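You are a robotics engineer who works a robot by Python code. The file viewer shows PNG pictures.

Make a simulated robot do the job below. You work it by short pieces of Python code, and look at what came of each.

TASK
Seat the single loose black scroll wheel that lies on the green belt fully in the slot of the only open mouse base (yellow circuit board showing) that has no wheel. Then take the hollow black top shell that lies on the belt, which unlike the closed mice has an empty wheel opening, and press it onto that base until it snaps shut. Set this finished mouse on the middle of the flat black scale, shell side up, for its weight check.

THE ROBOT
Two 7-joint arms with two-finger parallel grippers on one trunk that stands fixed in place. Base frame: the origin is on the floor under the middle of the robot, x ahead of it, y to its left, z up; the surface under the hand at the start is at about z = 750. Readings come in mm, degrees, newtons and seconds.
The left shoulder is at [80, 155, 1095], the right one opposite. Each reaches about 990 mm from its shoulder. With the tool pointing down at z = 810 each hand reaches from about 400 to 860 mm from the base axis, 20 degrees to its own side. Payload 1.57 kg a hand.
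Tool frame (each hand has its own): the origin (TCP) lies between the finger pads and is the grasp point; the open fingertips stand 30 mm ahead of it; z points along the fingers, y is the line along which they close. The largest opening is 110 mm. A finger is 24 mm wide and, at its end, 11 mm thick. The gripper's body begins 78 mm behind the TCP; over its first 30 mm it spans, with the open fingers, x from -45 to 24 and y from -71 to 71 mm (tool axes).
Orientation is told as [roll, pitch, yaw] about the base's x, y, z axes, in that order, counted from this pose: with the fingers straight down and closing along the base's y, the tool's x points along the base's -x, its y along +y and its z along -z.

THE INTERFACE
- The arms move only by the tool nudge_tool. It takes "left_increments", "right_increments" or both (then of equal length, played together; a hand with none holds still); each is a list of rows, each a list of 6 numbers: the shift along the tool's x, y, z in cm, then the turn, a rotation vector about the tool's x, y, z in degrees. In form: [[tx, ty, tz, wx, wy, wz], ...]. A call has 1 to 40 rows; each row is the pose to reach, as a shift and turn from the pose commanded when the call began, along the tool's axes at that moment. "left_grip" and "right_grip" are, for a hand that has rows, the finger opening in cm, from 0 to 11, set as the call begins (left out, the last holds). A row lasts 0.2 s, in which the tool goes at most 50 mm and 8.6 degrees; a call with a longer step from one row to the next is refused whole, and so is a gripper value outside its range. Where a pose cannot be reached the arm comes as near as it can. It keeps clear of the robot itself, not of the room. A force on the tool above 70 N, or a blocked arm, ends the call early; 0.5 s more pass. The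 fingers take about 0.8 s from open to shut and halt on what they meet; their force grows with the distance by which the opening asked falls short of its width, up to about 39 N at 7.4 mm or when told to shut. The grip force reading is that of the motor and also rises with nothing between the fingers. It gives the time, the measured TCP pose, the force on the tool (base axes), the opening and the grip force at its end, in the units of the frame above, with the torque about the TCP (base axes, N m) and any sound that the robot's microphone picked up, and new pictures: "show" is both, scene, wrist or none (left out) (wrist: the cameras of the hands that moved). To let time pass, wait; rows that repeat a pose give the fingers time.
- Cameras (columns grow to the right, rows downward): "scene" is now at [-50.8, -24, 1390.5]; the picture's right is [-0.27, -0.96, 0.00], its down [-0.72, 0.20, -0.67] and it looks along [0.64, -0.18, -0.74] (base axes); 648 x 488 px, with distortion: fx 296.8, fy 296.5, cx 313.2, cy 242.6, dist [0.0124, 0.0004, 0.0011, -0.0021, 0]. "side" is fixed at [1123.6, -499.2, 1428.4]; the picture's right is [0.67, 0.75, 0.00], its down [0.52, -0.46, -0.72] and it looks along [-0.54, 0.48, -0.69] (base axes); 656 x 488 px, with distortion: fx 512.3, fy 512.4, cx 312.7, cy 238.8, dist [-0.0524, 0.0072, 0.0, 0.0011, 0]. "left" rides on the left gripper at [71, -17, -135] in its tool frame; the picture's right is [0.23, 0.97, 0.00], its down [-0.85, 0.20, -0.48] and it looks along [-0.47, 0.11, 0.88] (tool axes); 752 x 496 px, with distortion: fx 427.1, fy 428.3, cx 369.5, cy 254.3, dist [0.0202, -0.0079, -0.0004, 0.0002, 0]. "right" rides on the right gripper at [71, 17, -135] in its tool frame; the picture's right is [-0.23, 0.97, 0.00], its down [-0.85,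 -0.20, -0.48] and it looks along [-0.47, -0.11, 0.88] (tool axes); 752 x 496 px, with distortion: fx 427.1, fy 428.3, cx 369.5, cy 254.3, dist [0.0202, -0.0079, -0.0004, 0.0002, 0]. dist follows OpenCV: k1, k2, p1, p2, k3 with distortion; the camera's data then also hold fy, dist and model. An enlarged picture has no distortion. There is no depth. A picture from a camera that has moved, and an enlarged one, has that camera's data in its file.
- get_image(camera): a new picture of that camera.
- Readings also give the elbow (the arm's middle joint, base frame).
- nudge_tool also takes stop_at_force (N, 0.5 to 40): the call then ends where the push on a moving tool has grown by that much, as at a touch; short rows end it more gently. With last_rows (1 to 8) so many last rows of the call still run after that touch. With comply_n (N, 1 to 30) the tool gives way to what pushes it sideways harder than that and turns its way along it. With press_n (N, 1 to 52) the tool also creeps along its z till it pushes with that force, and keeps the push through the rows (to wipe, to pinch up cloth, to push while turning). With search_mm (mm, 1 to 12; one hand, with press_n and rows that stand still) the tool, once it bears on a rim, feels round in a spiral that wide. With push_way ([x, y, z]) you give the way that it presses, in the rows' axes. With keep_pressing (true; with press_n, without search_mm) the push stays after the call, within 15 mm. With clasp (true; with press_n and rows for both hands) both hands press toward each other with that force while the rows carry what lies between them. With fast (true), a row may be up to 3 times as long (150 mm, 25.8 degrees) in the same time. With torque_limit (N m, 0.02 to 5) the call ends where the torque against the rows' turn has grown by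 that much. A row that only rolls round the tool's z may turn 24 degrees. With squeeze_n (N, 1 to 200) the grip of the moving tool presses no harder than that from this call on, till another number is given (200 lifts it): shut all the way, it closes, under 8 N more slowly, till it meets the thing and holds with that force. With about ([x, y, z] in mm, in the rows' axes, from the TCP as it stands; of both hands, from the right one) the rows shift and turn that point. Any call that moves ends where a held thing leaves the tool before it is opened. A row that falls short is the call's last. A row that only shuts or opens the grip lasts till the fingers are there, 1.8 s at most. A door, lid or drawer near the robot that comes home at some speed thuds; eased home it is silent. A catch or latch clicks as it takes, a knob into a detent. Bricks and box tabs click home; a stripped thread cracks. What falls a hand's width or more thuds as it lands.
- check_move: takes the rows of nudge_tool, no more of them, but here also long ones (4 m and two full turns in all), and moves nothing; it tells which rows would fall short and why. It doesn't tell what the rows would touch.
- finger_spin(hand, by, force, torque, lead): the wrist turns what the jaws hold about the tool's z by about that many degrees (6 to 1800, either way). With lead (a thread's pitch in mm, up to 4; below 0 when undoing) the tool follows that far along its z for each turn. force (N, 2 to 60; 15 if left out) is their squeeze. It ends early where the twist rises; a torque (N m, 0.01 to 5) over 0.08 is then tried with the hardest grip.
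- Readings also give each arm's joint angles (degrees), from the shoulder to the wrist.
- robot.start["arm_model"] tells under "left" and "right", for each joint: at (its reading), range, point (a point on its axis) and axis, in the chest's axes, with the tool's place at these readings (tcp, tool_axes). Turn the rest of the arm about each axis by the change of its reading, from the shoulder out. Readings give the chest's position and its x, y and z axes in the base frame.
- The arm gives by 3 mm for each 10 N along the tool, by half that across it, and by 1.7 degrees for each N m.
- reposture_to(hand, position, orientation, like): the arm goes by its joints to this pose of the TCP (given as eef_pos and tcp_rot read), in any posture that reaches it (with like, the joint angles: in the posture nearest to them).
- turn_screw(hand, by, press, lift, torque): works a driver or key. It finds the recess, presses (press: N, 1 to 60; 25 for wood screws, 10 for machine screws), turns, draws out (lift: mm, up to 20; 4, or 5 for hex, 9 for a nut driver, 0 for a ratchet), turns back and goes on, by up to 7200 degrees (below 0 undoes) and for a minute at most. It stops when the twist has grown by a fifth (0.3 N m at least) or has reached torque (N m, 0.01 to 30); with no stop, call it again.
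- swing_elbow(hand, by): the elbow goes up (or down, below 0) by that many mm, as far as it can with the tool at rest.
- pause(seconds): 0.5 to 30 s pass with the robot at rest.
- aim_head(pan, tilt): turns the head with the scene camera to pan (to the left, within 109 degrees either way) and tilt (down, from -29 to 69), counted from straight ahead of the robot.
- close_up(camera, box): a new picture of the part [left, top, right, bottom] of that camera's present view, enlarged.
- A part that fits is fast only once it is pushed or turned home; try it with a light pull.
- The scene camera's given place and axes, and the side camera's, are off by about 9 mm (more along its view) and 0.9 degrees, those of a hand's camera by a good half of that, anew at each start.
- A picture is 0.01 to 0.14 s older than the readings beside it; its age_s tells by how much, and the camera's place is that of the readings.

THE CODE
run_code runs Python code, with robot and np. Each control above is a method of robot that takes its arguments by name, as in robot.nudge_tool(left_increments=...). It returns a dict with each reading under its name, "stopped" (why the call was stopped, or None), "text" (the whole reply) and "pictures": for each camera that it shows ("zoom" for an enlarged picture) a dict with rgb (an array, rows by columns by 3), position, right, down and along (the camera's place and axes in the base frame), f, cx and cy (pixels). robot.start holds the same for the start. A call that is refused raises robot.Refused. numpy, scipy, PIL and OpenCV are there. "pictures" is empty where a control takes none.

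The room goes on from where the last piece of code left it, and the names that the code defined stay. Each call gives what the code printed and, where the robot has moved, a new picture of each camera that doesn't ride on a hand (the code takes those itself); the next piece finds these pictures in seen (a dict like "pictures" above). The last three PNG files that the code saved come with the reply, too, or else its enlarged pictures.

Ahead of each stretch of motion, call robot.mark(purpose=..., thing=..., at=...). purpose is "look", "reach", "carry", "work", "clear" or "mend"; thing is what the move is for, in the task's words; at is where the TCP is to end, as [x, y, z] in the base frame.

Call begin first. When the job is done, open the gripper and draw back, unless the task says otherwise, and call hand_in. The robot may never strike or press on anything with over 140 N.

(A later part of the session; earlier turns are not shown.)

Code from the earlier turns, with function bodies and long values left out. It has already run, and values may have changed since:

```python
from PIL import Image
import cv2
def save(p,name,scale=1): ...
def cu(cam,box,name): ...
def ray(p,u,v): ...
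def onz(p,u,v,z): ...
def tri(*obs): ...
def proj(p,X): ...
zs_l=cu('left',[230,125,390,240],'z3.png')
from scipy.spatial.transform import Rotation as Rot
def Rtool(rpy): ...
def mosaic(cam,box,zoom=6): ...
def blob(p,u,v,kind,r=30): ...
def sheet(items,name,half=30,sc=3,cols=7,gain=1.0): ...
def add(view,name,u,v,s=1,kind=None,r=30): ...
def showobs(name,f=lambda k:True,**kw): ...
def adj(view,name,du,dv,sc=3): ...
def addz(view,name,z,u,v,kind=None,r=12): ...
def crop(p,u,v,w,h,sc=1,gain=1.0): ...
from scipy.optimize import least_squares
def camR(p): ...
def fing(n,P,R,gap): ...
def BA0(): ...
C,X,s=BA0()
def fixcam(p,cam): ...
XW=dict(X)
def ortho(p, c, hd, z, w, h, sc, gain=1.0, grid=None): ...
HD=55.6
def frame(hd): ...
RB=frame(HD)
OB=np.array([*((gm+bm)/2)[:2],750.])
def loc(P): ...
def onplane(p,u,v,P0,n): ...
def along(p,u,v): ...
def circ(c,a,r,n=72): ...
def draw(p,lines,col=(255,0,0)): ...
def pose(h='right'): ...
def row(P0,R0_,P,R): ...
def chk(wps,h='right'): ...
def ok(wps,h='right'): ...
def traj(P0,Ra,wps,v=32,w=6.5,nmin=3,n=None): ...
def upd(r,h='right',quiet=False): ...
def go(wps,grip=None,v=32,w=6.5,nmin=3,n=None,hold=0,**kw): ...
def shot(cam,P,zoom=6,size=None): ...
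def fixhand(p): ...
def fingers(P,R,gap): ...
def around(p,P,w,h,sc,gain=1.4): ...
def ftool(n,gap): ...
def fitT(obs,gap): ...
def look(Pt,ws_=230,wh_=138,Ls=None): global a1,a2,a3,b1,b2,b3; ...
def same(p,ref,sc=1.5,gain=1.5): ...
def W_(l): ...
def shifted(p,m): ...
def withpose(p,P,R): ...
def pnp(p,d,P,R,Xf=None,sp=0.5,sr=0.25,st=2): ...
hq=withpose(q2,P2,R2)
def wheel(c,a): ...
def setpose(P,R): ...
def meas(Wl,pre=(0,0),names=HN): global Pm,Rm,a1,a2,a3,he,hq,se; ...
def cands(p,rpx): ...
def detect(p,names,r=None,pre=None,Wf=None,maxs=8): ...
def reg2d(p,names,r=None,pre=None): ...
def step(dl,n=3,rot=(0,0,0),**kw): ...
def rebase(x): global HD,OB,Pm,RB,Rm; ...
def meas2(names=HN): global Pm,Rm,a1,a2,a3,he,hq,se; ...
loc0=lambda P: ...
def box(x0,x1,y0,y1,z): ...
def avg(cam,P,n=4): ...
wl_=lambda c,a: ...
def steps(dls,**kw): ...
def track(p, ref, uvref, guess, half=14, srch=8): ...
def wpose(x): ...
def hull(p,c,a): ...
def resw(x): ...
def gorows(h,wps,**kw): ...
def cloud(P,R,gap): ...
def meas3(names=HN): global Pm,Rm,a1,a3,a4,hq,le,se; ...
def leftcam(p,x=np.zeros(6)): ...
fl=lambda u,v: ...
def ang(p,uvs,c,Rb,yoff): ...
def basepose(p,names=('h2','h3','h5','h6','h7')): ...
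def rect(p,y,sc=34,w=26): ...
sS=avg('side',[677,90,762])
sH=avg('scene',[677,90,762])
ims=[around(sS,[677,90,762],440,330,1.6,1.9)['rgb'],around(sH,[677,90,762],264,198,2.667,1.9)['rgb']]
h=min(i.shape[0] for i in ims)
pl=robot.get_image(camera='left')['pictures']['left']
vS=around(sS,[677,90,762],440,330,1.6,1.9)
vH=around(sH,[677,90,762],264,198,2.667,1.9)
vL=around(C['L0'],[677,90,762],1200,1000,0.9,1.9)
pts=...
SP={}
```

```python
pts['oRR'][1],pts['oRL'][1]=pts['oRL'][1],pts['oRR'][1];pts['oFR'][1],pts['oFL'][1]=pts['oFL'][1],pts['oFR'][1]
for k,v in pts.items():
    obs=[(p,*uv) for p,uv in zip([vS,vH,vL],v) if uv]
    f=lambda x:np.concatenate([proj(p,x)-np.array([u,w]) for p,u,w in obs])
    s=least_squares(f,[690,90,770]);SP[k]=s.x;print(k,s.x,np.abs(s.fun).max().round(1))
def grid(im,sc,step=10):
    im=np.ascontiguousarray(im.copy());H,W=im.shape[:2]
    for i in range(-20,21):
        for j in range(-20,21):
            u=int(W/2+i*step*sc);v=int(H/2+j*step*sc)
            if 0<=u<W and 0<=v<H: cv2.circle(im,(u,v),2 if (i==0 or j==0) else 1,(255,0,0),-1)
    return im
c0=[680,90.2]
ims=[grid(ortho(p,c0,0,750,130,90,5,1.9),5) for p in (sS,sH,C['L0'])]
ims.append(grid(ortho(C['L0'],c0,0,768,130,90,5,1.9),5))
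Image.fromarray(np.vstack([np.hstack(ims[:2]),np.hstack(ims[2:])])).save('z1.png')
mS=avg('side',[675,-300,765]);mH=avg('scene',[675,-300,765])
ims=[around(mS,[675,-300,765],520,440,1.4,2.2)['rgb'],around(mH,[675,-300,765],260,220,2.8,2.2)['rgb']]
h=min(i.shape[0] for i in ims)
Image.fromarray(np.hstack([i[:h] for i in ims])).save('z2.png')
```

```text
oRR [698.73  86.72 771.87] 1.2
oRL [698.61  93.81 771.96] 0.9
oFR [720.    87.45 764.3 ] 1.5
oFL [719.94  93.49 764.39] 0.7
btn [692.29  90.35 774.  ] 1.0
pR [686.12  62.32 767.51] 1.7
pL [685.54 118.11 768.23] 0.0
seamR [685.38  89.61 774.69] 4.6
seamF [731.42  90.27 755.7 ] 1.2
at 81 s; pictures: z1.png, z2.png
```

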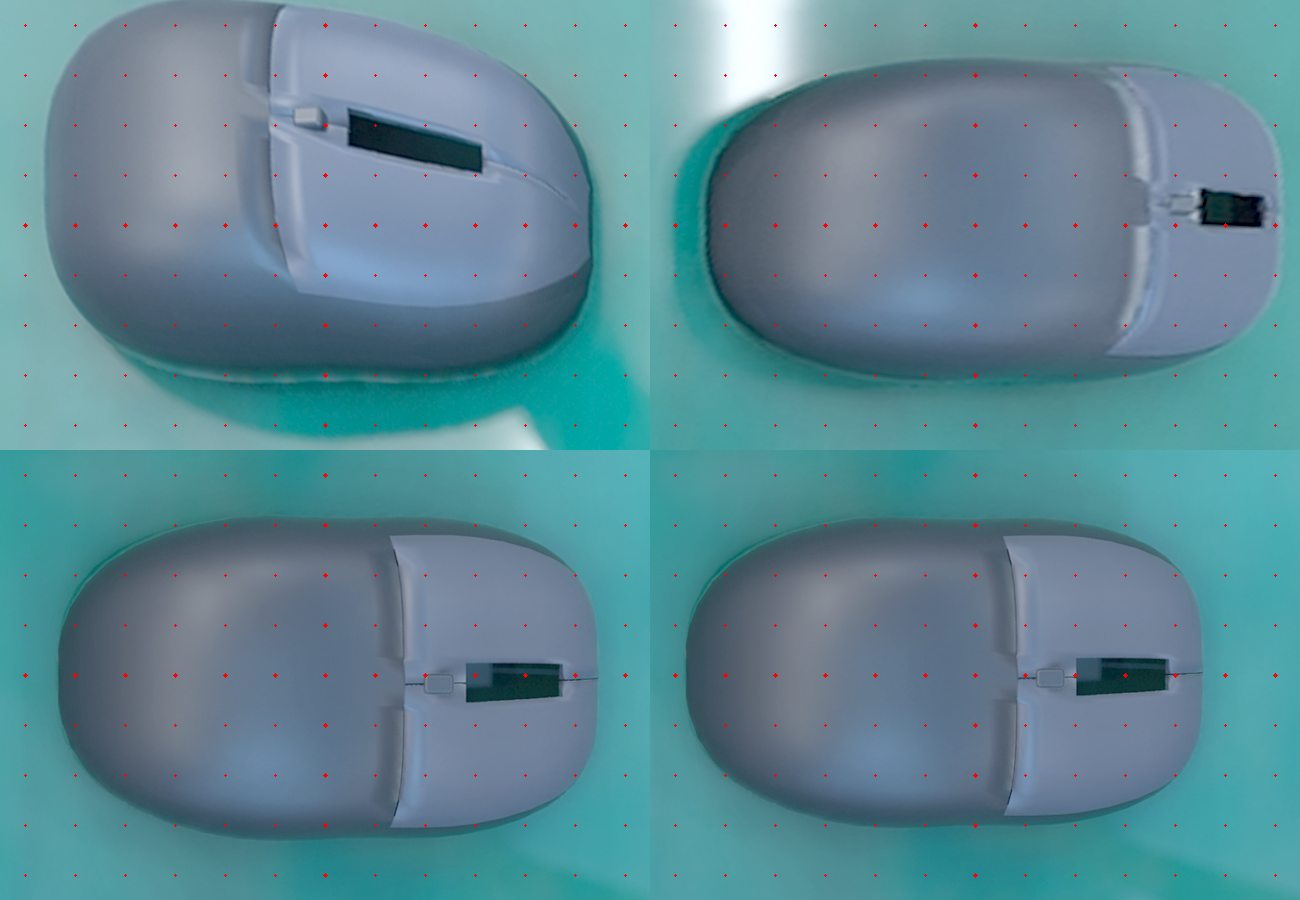

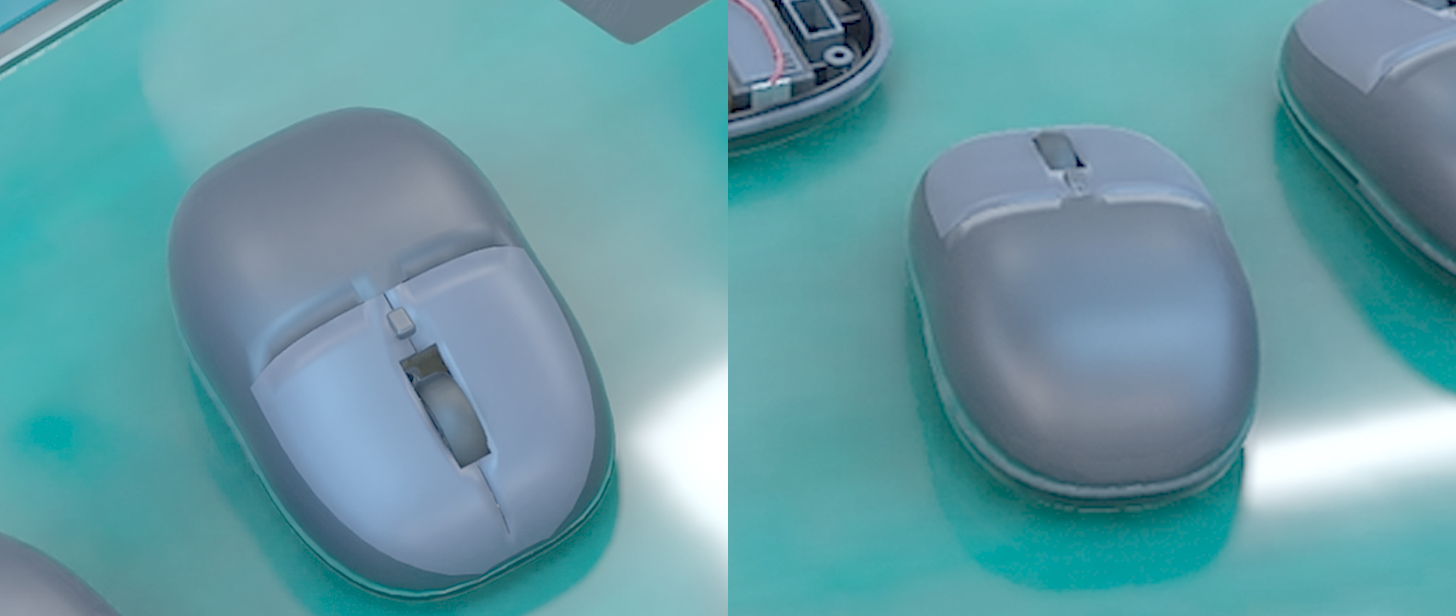

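```python
SC=np.array([680.1,90.2,750.]);SH=0.5
P0,_=pose()
for pit in (0,-8,-10,-12,-14,-16,-18,-20,-25):
    w=[(P0+[0,0,45],(0,0,91)),((720,-60,880),(0,pit/2,45)),((675,90,850),(0,pit,0.5)),((680,90,785),(0,pit,0.5))]
    w2=w+[((680,90,850),(0,pit,0.5)),((730,-80,870),(0,pit,47)),((787.5,-238,835),(0,pit,93.5)),((787.5,-238,785),(0,pit,93.5))]
    w3=w2+[((787.5,-238,850),(0,pit,93.5)),((820,-140,855),(0,pit,50)),((880,-48.6,830),(0,pit,7)),((883,-48.6,809),(0,pit,7))]
    print(pit,ok(w),ok(w2),ok(w3))
chk(w3)
print(robot.start['arm_model']['right'])
```

```text
0 True True False
-8 True True False
-10 True True False
-12 True True False
-14 True True False
-16 True True True
-18 True True True
-20 True True True
-25 True True True
every row is in reach
{'at': [14.23, 33.04, -0.48, 90.47, -10.55, 54.48, -8.64], 'range': [[-129.0, 129.0], [-84.0, 118.0], [-147.0, 147.0], [2.0, 147.0], [-164.0, 164.0], [-115.0, 115.0], [-172.0, 172.0]], 'point': [[-3.3, -130.7, -147.6], [-3.8, -154.5, 0.5], [58.0, -185.8, 95.6], [233.6, -263.5, 295.5], [344.1, -287.4, 262.4], [535.2, -316.4, 126.1], [535.6, -316.4, 56.1]], 'axis': [[0.0035, 0.1589, -0.9873], [0.2453, 0.957, 0.1549], [0.5256, -0.2655, 0.8082], [0.2521, 0.956, 0.1501], [0.8082, -0.1227, -0.576], [0.1504, 0.9886, 0.0004], [0.0061, -0.0005, -1.0]], 'slides': [False, False, False, False, False, False, False], 'tcp': [536.7, -316.5, -116.8], 'tool_axes': [[-1.0, 0.0002, -0.0061], [0.0002, 1.0, -0.0005], [0.0061, -0.0005, -1.0]]}
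at 81 s; pictures: scene, side
```

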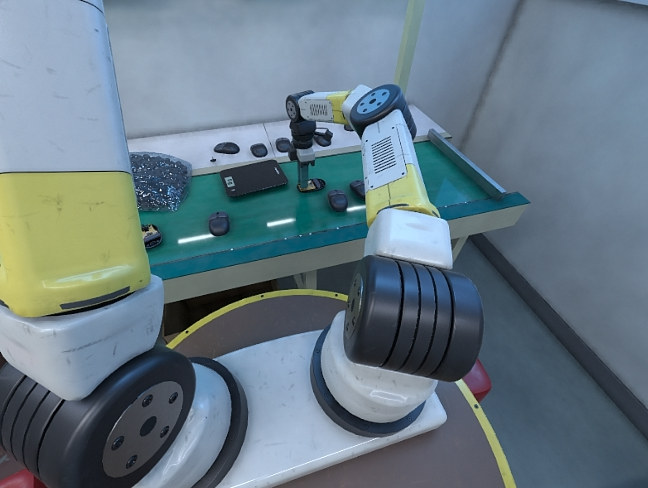

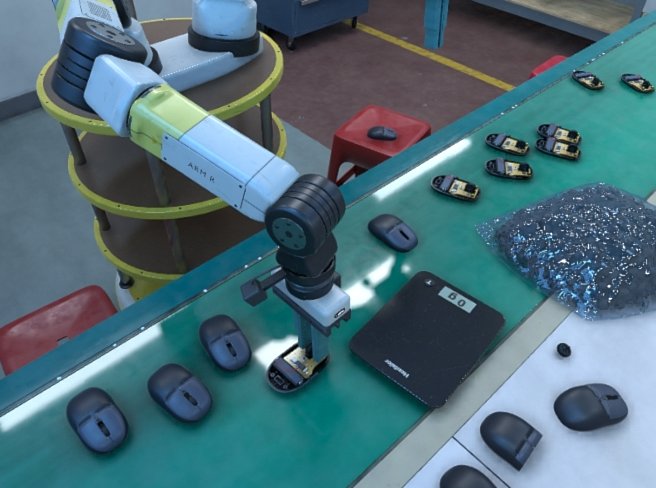

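```python
robot.mark(purpose='clear',thing='scroll wheel',at=[float(x) for x in Pm])
r=upd(robot.nudge_tool(right_increments=[[0,0,0,0,0,0]],right_grip=2.9))
assert r['right_finger_gap']>26
P0,_=pose()
G=np.array([676.0,90.2,784.7]);GR=(0,-20,0.5)
robot.mark(purpose='reach',thing='hollow black top shell',at=[float(x) for x in G])
r=go([(P0+[-2,2,35],(-1,-2,88)),((735,-70,872),(0,-12,42)),(G+[-6,-14,58],(0,-19,4)),(G+[-2,0,30],GR),(G+[0,0,9],GR)],grip=8.6,v=38,w=7.5)
g1=shot('side',[677,90,775],zoom=4);g2=shot('scene',[677,90,775]);g3=shot('right',[677,90,762],zoom=1.5)
P,R=pose()
Image.fromarray(np.hstack([draw(g1,fingers(P,R,86))['rgb'],draw(g2,fingers(P,R,86))['rgb']])).save('z1.png')
OP=[SP[k] for k in('oRR','oRL','oFL','oFR','oRR')]
save(draw(around(g3,[677,90,762],752,496,1.5,1.8),[OP,[SP['pR'],SP['pL']]]),'z2.png')
```

```text
time: 81.9
right_eef_pos: [786.1, -207.3, 796.6]
right_tcp_rot: [-1.2, -1.0, 91.7]
right_ft_force: [-0.2, -0.4, 0.0]
right_mean force: [-0.32, -0.15, 0.76]
right_torque: [-0.01, 0.01, -0.01]
right_finger_gap: 29.4
right_grasp_force: 0.0
right_joint angles: [23.3, 77.7, 49.9, 50.6, -61.6, 70.5, -72.9]
right_elbow: [450.7, -289.9, 1134.5]
right joints allow a turn about the tool's z of: [260.0, -100.0]
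time: 87.1
right_eef_pos: [676.0, 88.2, 793.7]
right_tcp_rot: [0.0, -20.3, 0.5]
right_ft_force: [0.5, 0.0, 0.9]
right_torque: [-0.02, -0.02, 0.02]
right_finger_gap: 85.9
right_grasp_force: 0.1
right_joint angles: [-9.7, 60.2, 21.0, 92.8, -75.2, 33.5, 82.5]
right_elbow: [430.0, -108.7, 1268.3]
right joints allow a turn about the tool's z of: [200.0, -250.0]
Traceback (most recent call last):
  File "code84", line 10, in <module>
    Image.fromarray(np.hstack([draw(g1,fingers(P,R,86))['rgb'],draw(g2,fingers(P,R,86))['rgb']])).save('z1.png')
                    ~~~~~~~~~^^^^^^^^^^^^^^^^^^^^^^^^^^^^^^^^^^^^^^^^^^^^^^^^^^^^^^^^^^^^^^^^^^^
ValueError: all the input array dimensions except for the concatenation axis must match exactly, but along dimension 0, the array at index 0 has size 489 and the array at index 1 has size 488
at 87 s; pictures: scene, side, 849_zoom.png, 851_zoom.png, 853_zoom.png
```

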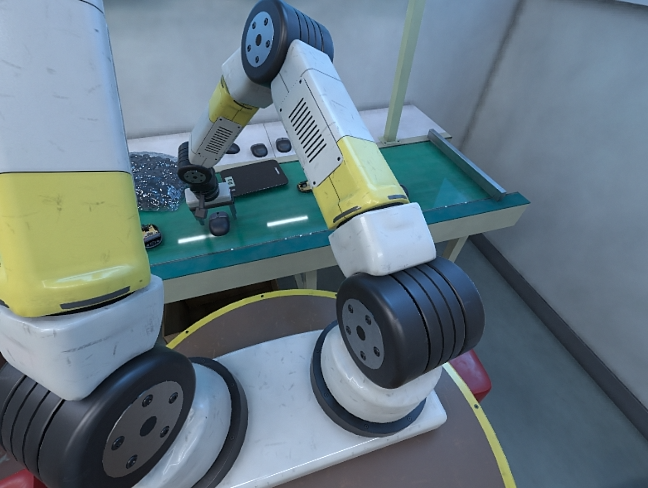

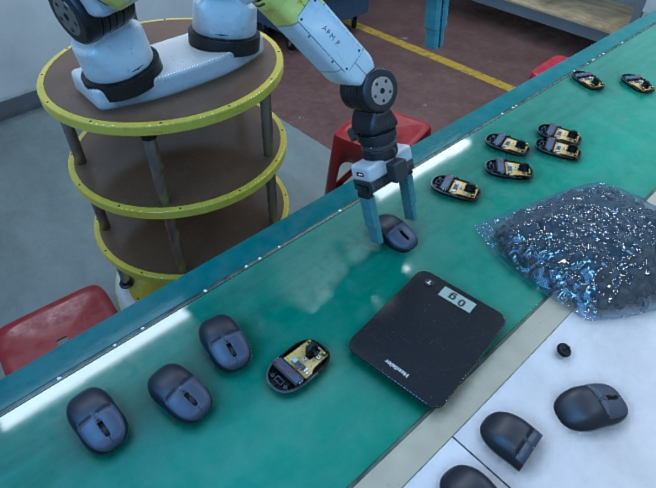

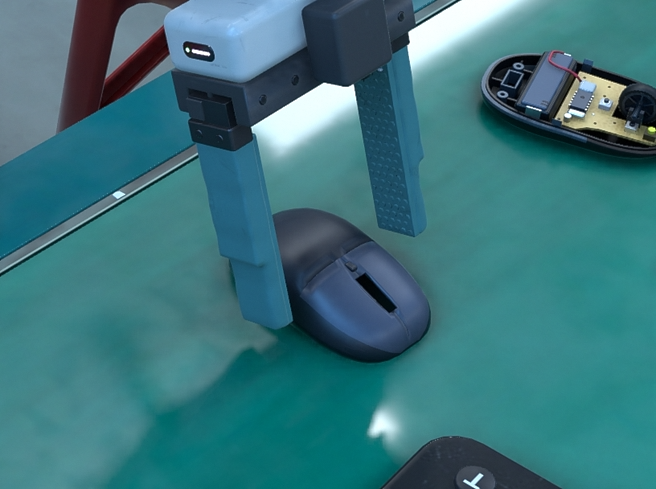

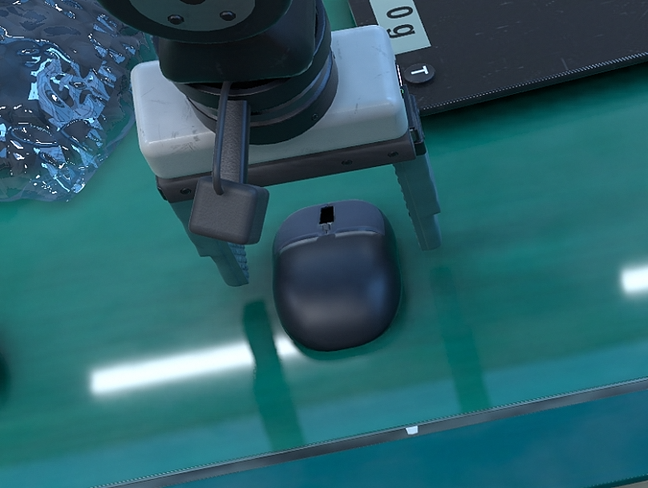

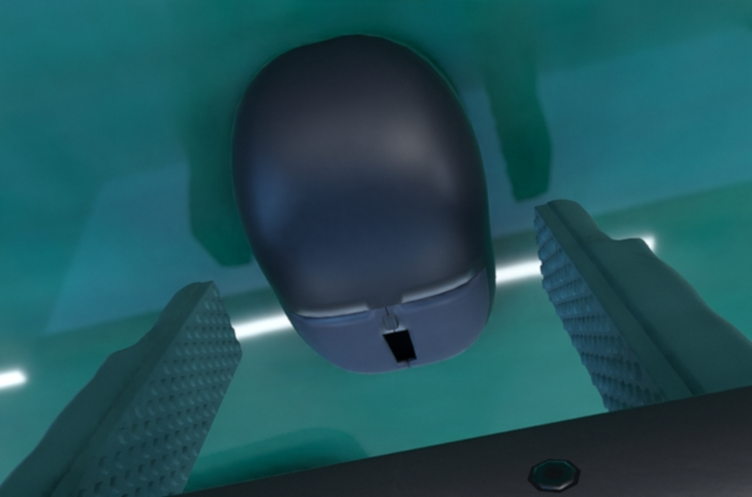

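```python
def hs(ims,name):
    h=min(i.shape[0] for i in ims);Image.fromarray(np.hstack([i[:h] for i in ims])).save(name)
g1=shot('side',[677,90,770])
hs([draw(around(g1,[677,90,765],500,400,1.5,1.5),fingers(P,R,86))['rgb'],draw(around(g2,[677,90,765],250,240,2.5,1.5),fingers(P,R,86))['rgb']],'z1.png')
OP=[SP[k] for k in('oRR','oRL','oFL','oFR','oRR')]
save(draw(around(g3,[677,90,762],752,496,1.5,1.8),[OP,[SP['pR'],SP['pL']]]+fingers(P,R,86)),'z2.png')
bS=avg('side',W_([0,0,10]));rd=pose();rebase(basepose(bS));setpose(*rd)
print(OB,HD)
a=grid(ortho(bS,OB,HD,758.7,130,90,6,2.2),6)
hs([around(bS,W_([0,0,10]),480,386,1.4,2.2)['rgb'],a],'z3.png')
```

```text
base moved [-0.15 -0.3  -0.13] ['h2', 'h3', 'h5', 'h6', 'h7'] 0.28
[ 787.7  -237.85  750.  ] 93.38402920449715
at 87 s; pictures: z1.png, z2.png, z3.png
```

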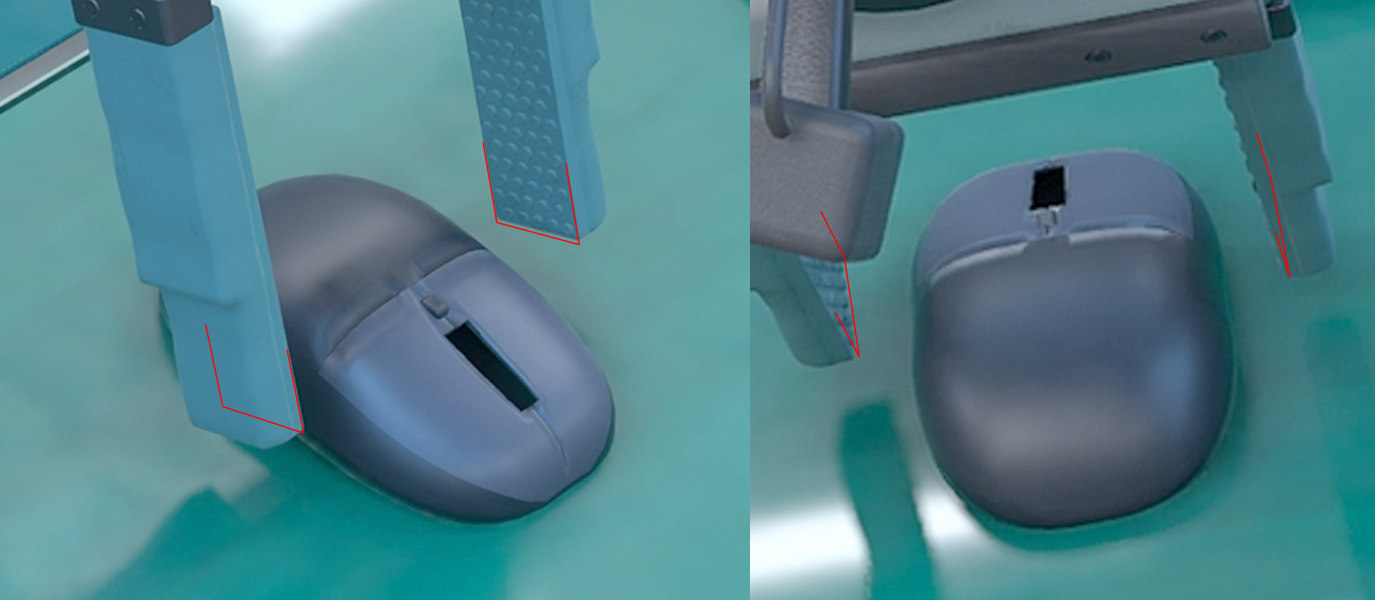

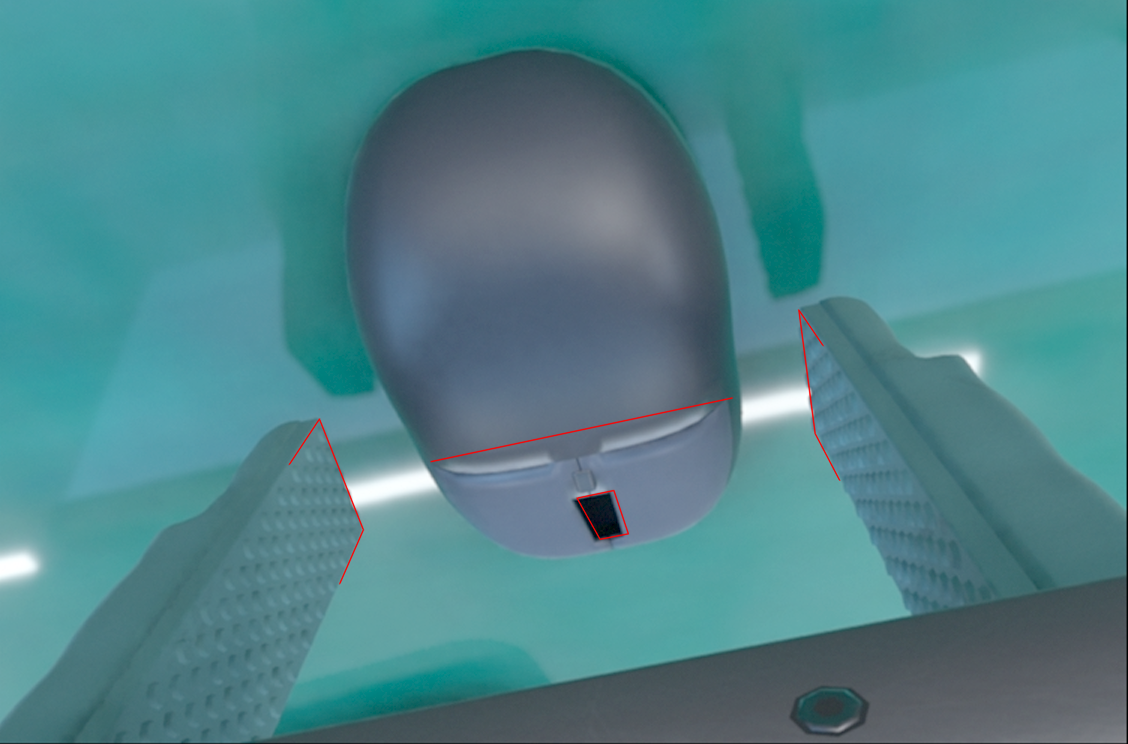

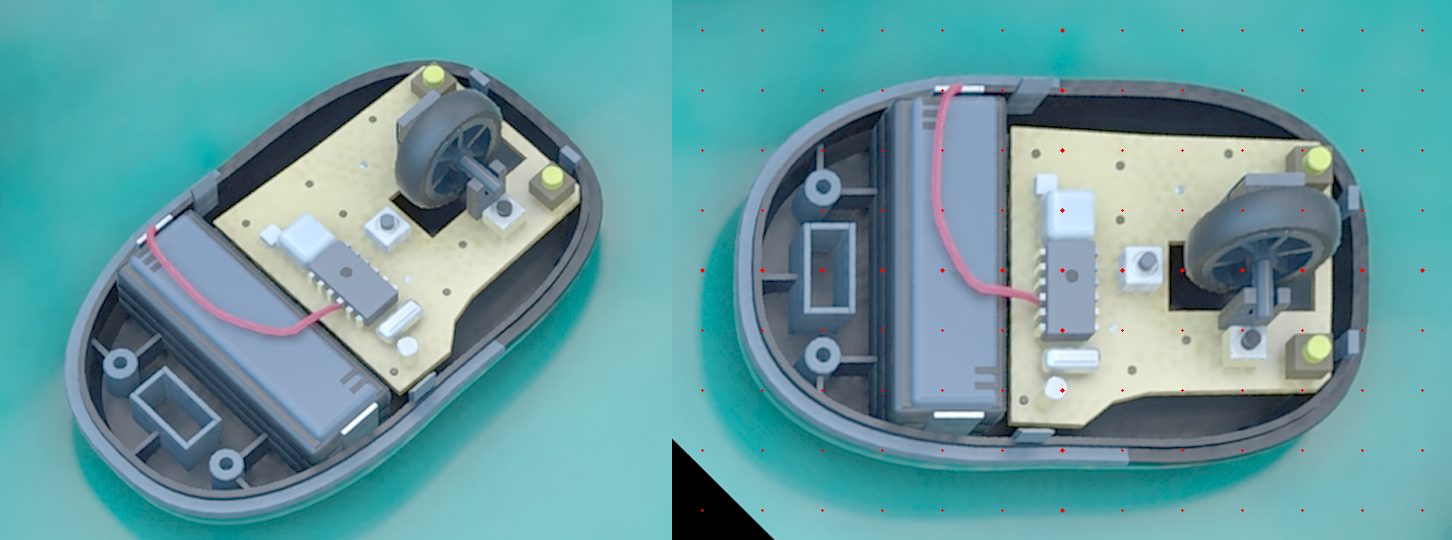

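```python
wS=around(mS,[675,-300,765],520,440,1.4,2.2);wH=around(mH,[675,-300,765],260,220,2.8,2.2);wR=around(C['R0'],[675,-300,765],900,900,1.1,2.2)
save(wR,'z1.png')
# an open base with wheel, seen from above by the parked left hand and by the side camera
bH=avg('scene',W_([0,0,10]))
print({k:v for k,v in XW.items()})
```

```text
{'Ag_L': array([708.22, 322.98, 765.04]), 'Ag_R': array([719.62, 293.75, 764.97]), 'Bg_R': array([755.95, 450.56, 765.08]), 'Cg_R': array([698.13, 518.44, 765.21]), 'Dg_R': array([788.03, 598.4 , 765.  ]), 'F+m': array([ 636.03, -262.23,  943.37]), 'F+p': array([ 612.9 , -261.83,  943.34]), 'F-m': array([ 636.64, -373.94,  943.27]), 'F-p': array([ 613.15, -374.01,  943.09]), 'G+m': array([ 602.78,  187.7 , 1013.98]), 'G+p': array([ 579.23,  187.69, 1013.52]), 'G-m': array([ 602.68,   76.18, 1013.38]), 'G-p': array([ 579.22,   75.52, 1013.86]), 'ax': array([ 593.36, -196.61,  760.76]), 'bL': array([ 778.12, -273.09,  758.8 ]), 'bR': array([ 801.29, -288.96,  758.71]), 'c1': array([ 563.3 , -526.03,  750.35]), 'c2': array([ 563.32, -433.26,  750.4 ]), 'c3': array([ 562.78, -383.28,  750.4 ]), 'c4': array([ 562.64, -261.26,  750.43]), 'c5': array([ 562.35, -173.11,  750.42]), 'c6': array([ 562.43, -142.34,  750.42]), 'c7': array([562.06, -96.11, 750.39]), 'c8': array([561.68,  62.46, 750.45]), 'd1': array([840.24,  47.13, 767.57]), 'd2': array([843.19,  23.21, 767.66]), 'd3': array([899.92,  54.44, 767.83]), 'd4': array([902.95,  30.73, 767.63]), 'gL': array([ 821.68, -206.42,  765.01]), 'gR': array([ 847.44, -224.07,  765.13]), 'h1': array([ 793.72, -241.47,  759.84]), 'h2': array([ 803.33, -231.01,  759.82]), 'h3': array([ 810.76, -236.07,  759.79]), 'h4': array([ 811.85, -215.04,  759.88]), 'h5': array([ 833.53, -238.4 ,  759.87]), 'h6': array([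 832.55, -248.66,  759.82]), 'm1': array([ 693.61, -302.  ,  782.99]), 'm2': array([ 723.71, -397.89,  782.9 ]), 'm3': array([ 684.28, -509.47,  782.83]), 'sh': array([692.1 ,  90.11, 774.45]), 'h7': array([ 826.52, -266.32,  759.85]), 'w1': array([ 812.13, -224.84,  759.85]), 'w2': array([ 824.93, -247.07,  759.85])}
at 87 s; pictures: z1.png
```

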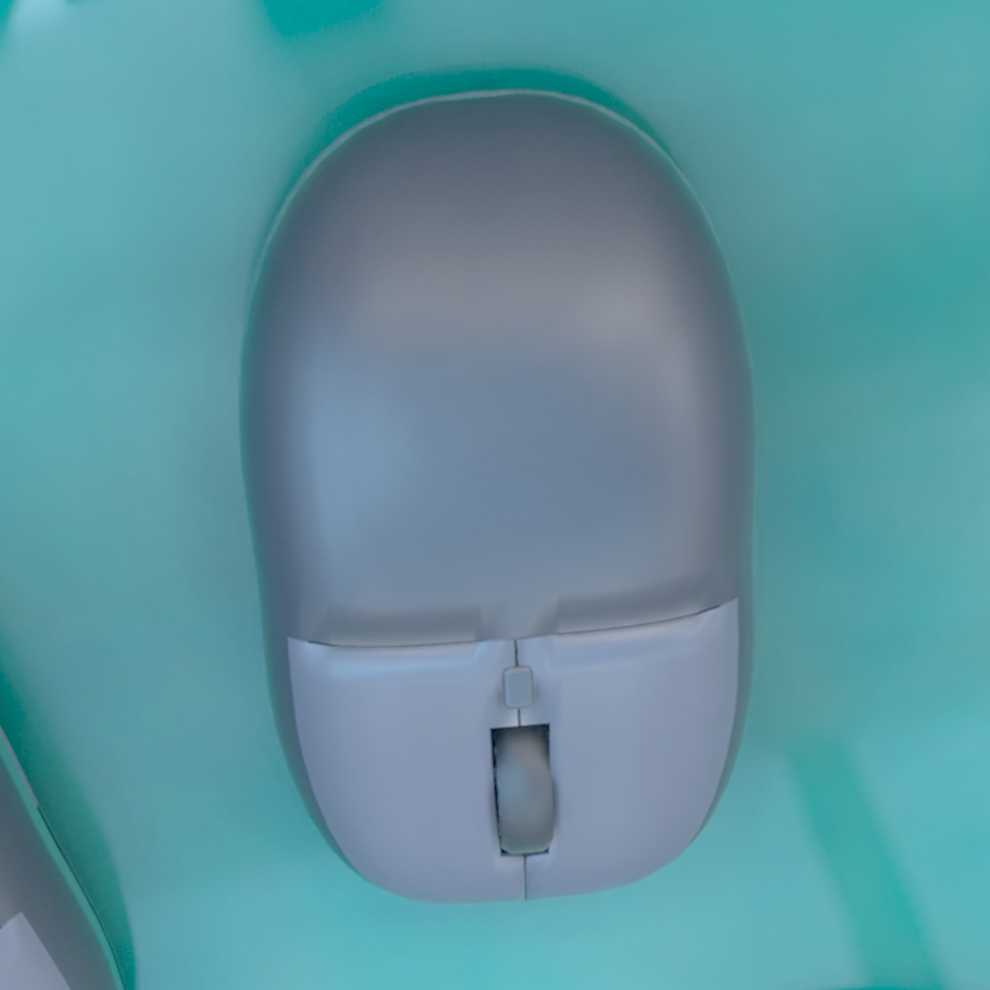

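```python
pm={'oRR':[(399,361),(1085-728,166),(491,729)],'oRL':[(436,344),(1049-728,171),(550,724)],'oFR':[(461,469),(1061-728,133),(501,855)],'oFL':[(492,453),(1032-728,137),(549,851)],
'btn':[(401,319),(1075-728,183),(518,687)],'pR':[(250,388),(1216-728,207),(288,637)],'pL':[(523,249),(944-728,237),(738,598)],'seamR':[(385,293),None,(516,639)],'seamF':[(511,535),None,(525,899)]}
MP={}
for k,v in pm.items():
    obs=[(p,*uv) for p,uv in zip([wS,wH,wR],v) if uv]
    f=lambda x:np.concatenate([proj(p,x)-np.array([u,w]) for p,u,w in obs])
    s=least_squares(f,[690,-300,770]);MP[k]=s.x;print(k,s.x,np.abs(s.fun).max().round(1))
SL={k:frame(SH).T@(SP[k]-SC) for k in SP}
ks=['oRR','oRL','oFR','oFL','btn','pR','pL']
f=lambda x:np.concatenate([x[:3]+Rot.from_euler('xyz',x[3:],degrees=True).as_matrix()@SL[k]-MP[k] for k in ks])
s=least_squares(f,[680,-300,758,0,0,-10]);print(s.x,np.abs(s.fun).max())
MC=s.x[:3].copy();MHD=s.x[5]
for k in MP: print(k,SL[k],frame(MHD).T@(MP[k]-[MC[0],MC[1],750]))
Wm=lambda l:np.array([MC[0],MC[1],750])+frame(MHD)@np.array(l,float)
hs([draw(around(mS,Wm([29,0,25]),150,150,5,2.2),wheel(Wm([29.2,0,17.2]),frame(MHD)[:,1])[:3])['rgb'],draw(around(bS,W_([29,0,20]),150,150,5,2.2),wheel(W_([29.2,0,17.2]),RB[:,1])[:3])['rgb']],'z1.png')
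ims=[grid(ortho(p,MC,MHD,758.7,130,90,5,2.2),5) for p in (mS,mH,C['R0'])]
OB0=(XW['gL']+XW['gR']+XW['bL']+XW['bR'])/4;d=(XW['gL']+XW['gR']-XW['bL']-XW['bR']);HD0=np.degrees(np.arctan2(d[1],d[0]))
ims2=[grid(ortho(p,OB0,HD0,758.7,130,90,5,2.2),5) for p in (C['S'],C['H'],C['R0'])]
Image.fromarray(np.hstack([np.vstack(ims),np.vstack(ims2)])).save('z2.png')
```

```text
oRR [ 699.42 -306.26  780.53] 2.1
oRL [ 700.57 -298.98  780.09] 1.6
oFR [ 720.66 -308.67  772.45] 1.3
oFL [ 721.51 -302.5   772.28] 0.4
btn [ 693.6  -301.78  782.44] 2.9
pR [ 683.5  -328.62  776.73] 4.0
pL [ 691.02 -273.44  776.19] 1.7
seamR [ 687.24 -300.93  783.5 ] 0.5
seamF [ 732.27 -307.12  762.91] 0.1
[ 681.24 -300.55  758.66   -1.32    0.86   -7.68] 0.20526996673959275
oRR [18.6  -3.64 21.87] [18.78 -3.23 30.53]
oRL [18.54  3.45 21.96] [18.94  4.14 30.09]
oFR [39.87 -3.1  14.3 ] [40.15 -2.78 22.45]
oFL [39.86  2.95 14.39] [40.17  3.45 22.28]
btn [12.19  0.05 24.  ] [12.41  0.43 32.44]
pR [  5.77 -27.93  17.51] [  5.99 -27.51  26.73]
pL [ 5.68 27.86 18.23] [ 6.06 28.17 26.19]
seamR [ 5.27 -0.64 24.69] [ 5.99  0.42 33.5 ]
seamF [51.32 -0.38  5.7 ] [51.44  0.31 12.91]
at 87 s; pictures: z1.png, z2.png
```

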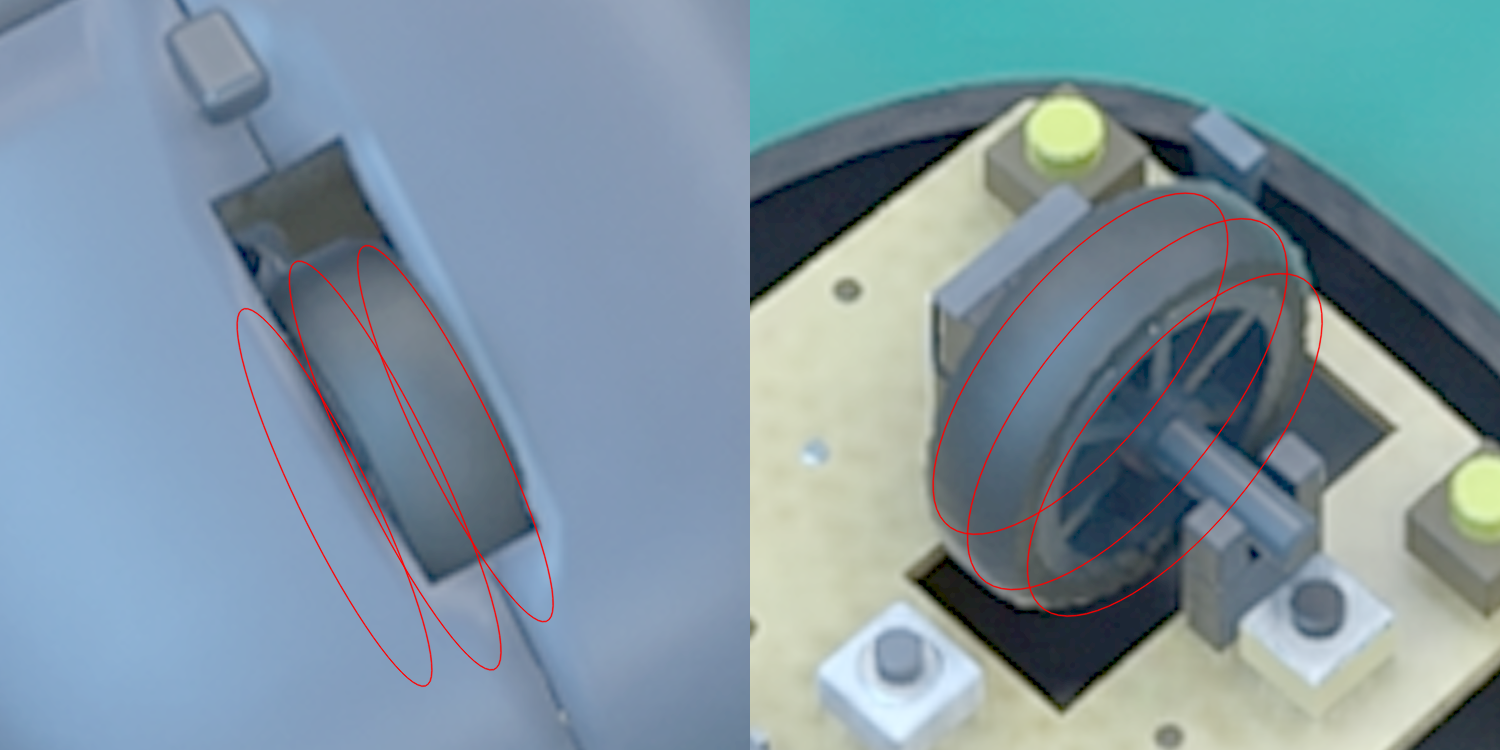

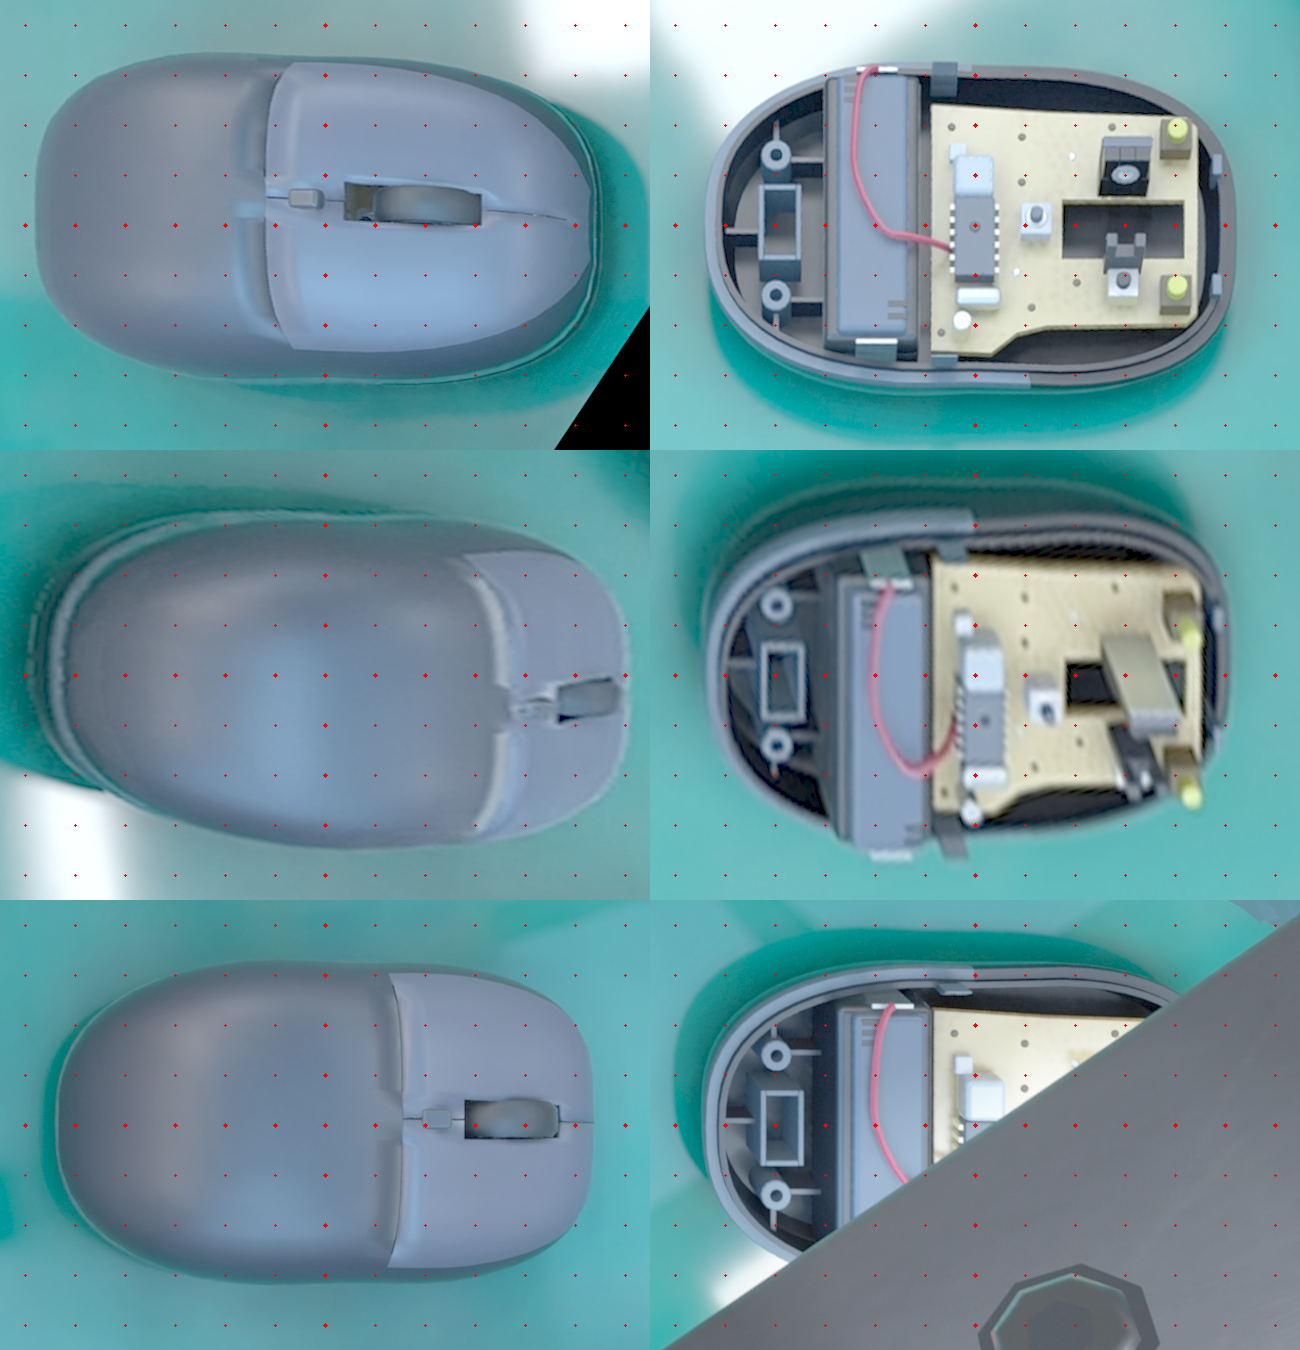

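```python
SM={'oRR':[18.7,-3.6,21.85],'oRL':[18.7,3.6,21.85],'oFR':[40,-3.07,14.1],'oFL':[40,3.07,14.1],'btn':[12.3,0,24],'pR':[5.85,-27.87,17.95],'pL':[5.85,27.87,17.95],'seamR':[5.9,0,25.0],'seamF':[51.4,0,5]};SM={k:np.array(v,float) for k,v in SM.items()}
pre3=shot('right',[690,90,770],zoom=3);pre2=shot('right',[672,90,765],zoom=2);preS=shot('side',[677,90,762])
P,R=pose();setpose(P+[0,0.6,0],R)
robot.mark(purpose='reach',thing='hollow black top shell',at=[float(x) for x in G])
r=go([(G,GR)],n=3)
r=upd(robot.nudge_tool(right_increments=[[0,0,0,0,0,0]],right_grip=5.0,squeeze_n=32))
h3=shot('right',[690,90,770],zoom=3);h2=shot('right',[672,90,765],zoom=2);hS=shot('side',[677,90,762])
hs([around(hS,[677,90,762],480,386,1.6,1.8)['rgb'],around(h2,[672,90,765],600,490,1.26,1.8)['rgb']],'z1.png')
```

```text
time: 88.0
right_eef_pos: [675.2, 90.6, 785.6]
right_tcp_rot: [0.2, -19.7, 0.4]
right_ft_force: [-1.2, 0.9, 1.0]
right_torque: [-0.02, 0.01, 0.0]
right_finger_gap: 85.9
right_grasp_force: 0.0
right_joint angles: [-9.8, 61.3, 20.9, 92.0, -74.9, 33.4, 82.2]
right_elbow: [433.3, -107.1, 1263.5]
right joints allow a turn about the tool's z of: [200.0, -250.0]
time: 89.6
right_eef_pos: [675.3, 91.0, 785.8]
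right_tcp_rot: [0.1, -19.9, 0.4]
right_ft_force: [-1.0, -0.1, 0.1]
right_mean force: [-0.04, 0.18, 0.09]
right_torque: [0.01, 0.02, 0.01]
right_finger_gap: 62.6
right_grasp_force: 30.6
right_joint angles: [-10.0, 61.3, 20.6, 92.1, -75.1, 33.2, 82.6]
right_elbow: [434.9, -105.0, 1261.8]
right joints allow a turn about the tool's z of: [200.0, -250.0]
at 90 s; pictures: scene, side, z1.png
```

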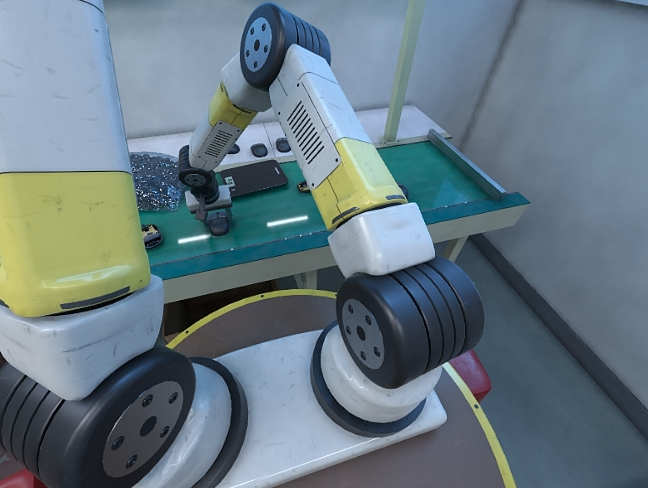

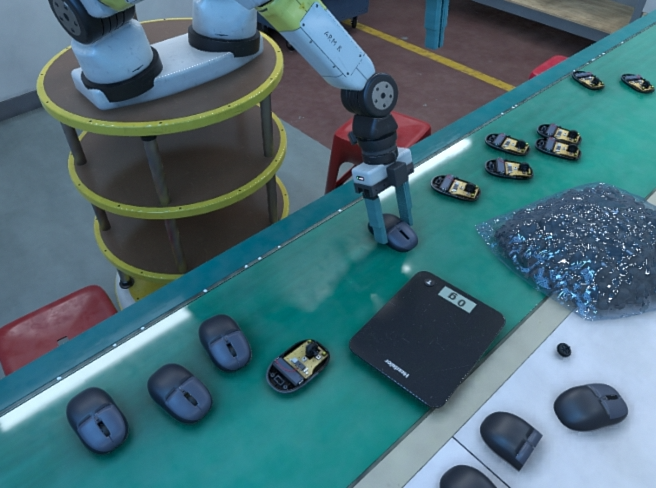

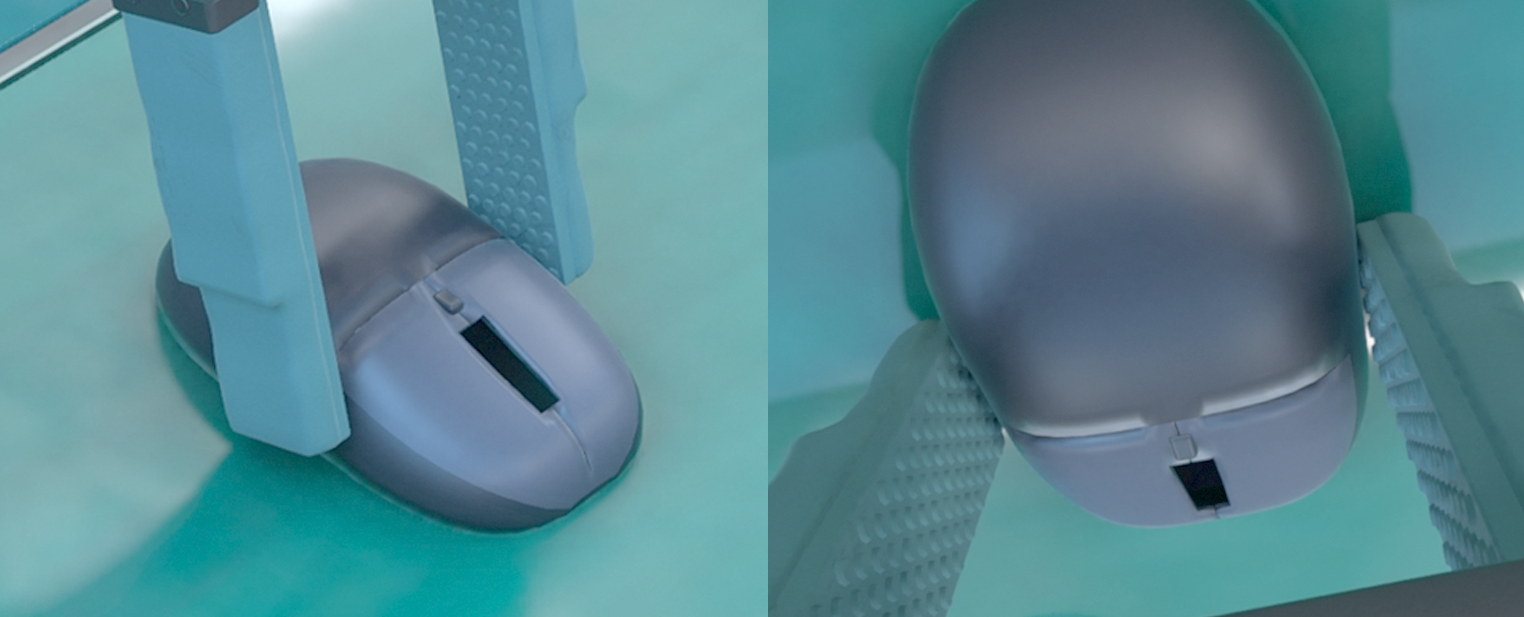

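```python
P,R=pose()
STt=R.T@(np.array([680.1,P[1],750])-P);STR=R.T@frame(0.5)
def tcp_for(l,yaw=0,pit=0,roll=0):
    Rs=RB@Rot.from_euler('xyz',[roll,pit,yaw],degrees=True).as_matrix();Rt=Rs@STR.T;return W_(l)-Rt@STt,Rt
T1,Rt=tcp_for([-0.5,0,24]);print(T1,STt)
robot.mark(purpose='carry',thing='hollow black top shell',at=[float(x) for x in tcp_for([-0.5,0,8.5])[0]])
r=go([(P+[2,-3,40],(0,-20,3)),((725,-75,865),(0,-20,48)),(T1+[-4,10,40],(0,-20,91)),(T1+[0,0,18],Rt),(T1,Rt)],v=36,w=7.0)
def views():
    global h3,h2,hS,hH
    h3=shot('right',W_([14,0,30]),zoom=2.5);h2=shot('right',W_([-15,0,20]),zoom=1.6);hS=avg('side',W_([0,0,20]),3);hH=avg('scene',W_([0,0,20]),3)
    hs([around(hS,W_([0,0,20]),480,440,1.6,2.0)['rgb'],around(hH,W_([0,0,20]),240,220,3.2,2.0)['rgb']],'z1.png')
    save(crop(h2,376,248,752,496,1.7,2.0),'z2.png');save(crop(h3,376,248,752,496,1.7,2.0),'z3.png')
views()
```

```text
[ 787.98 -243.14  809.8 ] [ 7.67 -0.1  35.3 ]
time: 95.1
right_eef_pos: [789.1, -244.5, 809.6]
right_tcp_rot: [0.0, -20.2, 93.2]
right_ft_force: [-0.2, 0.8, -0.5]
right_torque: [0.02, -0.01, -0.03]
right_finger_gap: 62.6
right_grasp_force: 31.1
right_joint angles: [27.6, 84.2, 60.3, 33.2, -50.6, 80.1, -93.8]
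right_elbow: [445.1, -305.7, 1094.0]
right joints allow a turn about the tool's z of: [270.0, -80.0]
at 95 s; pictures: scene, side, z1.png, z2.png, z3.png
```

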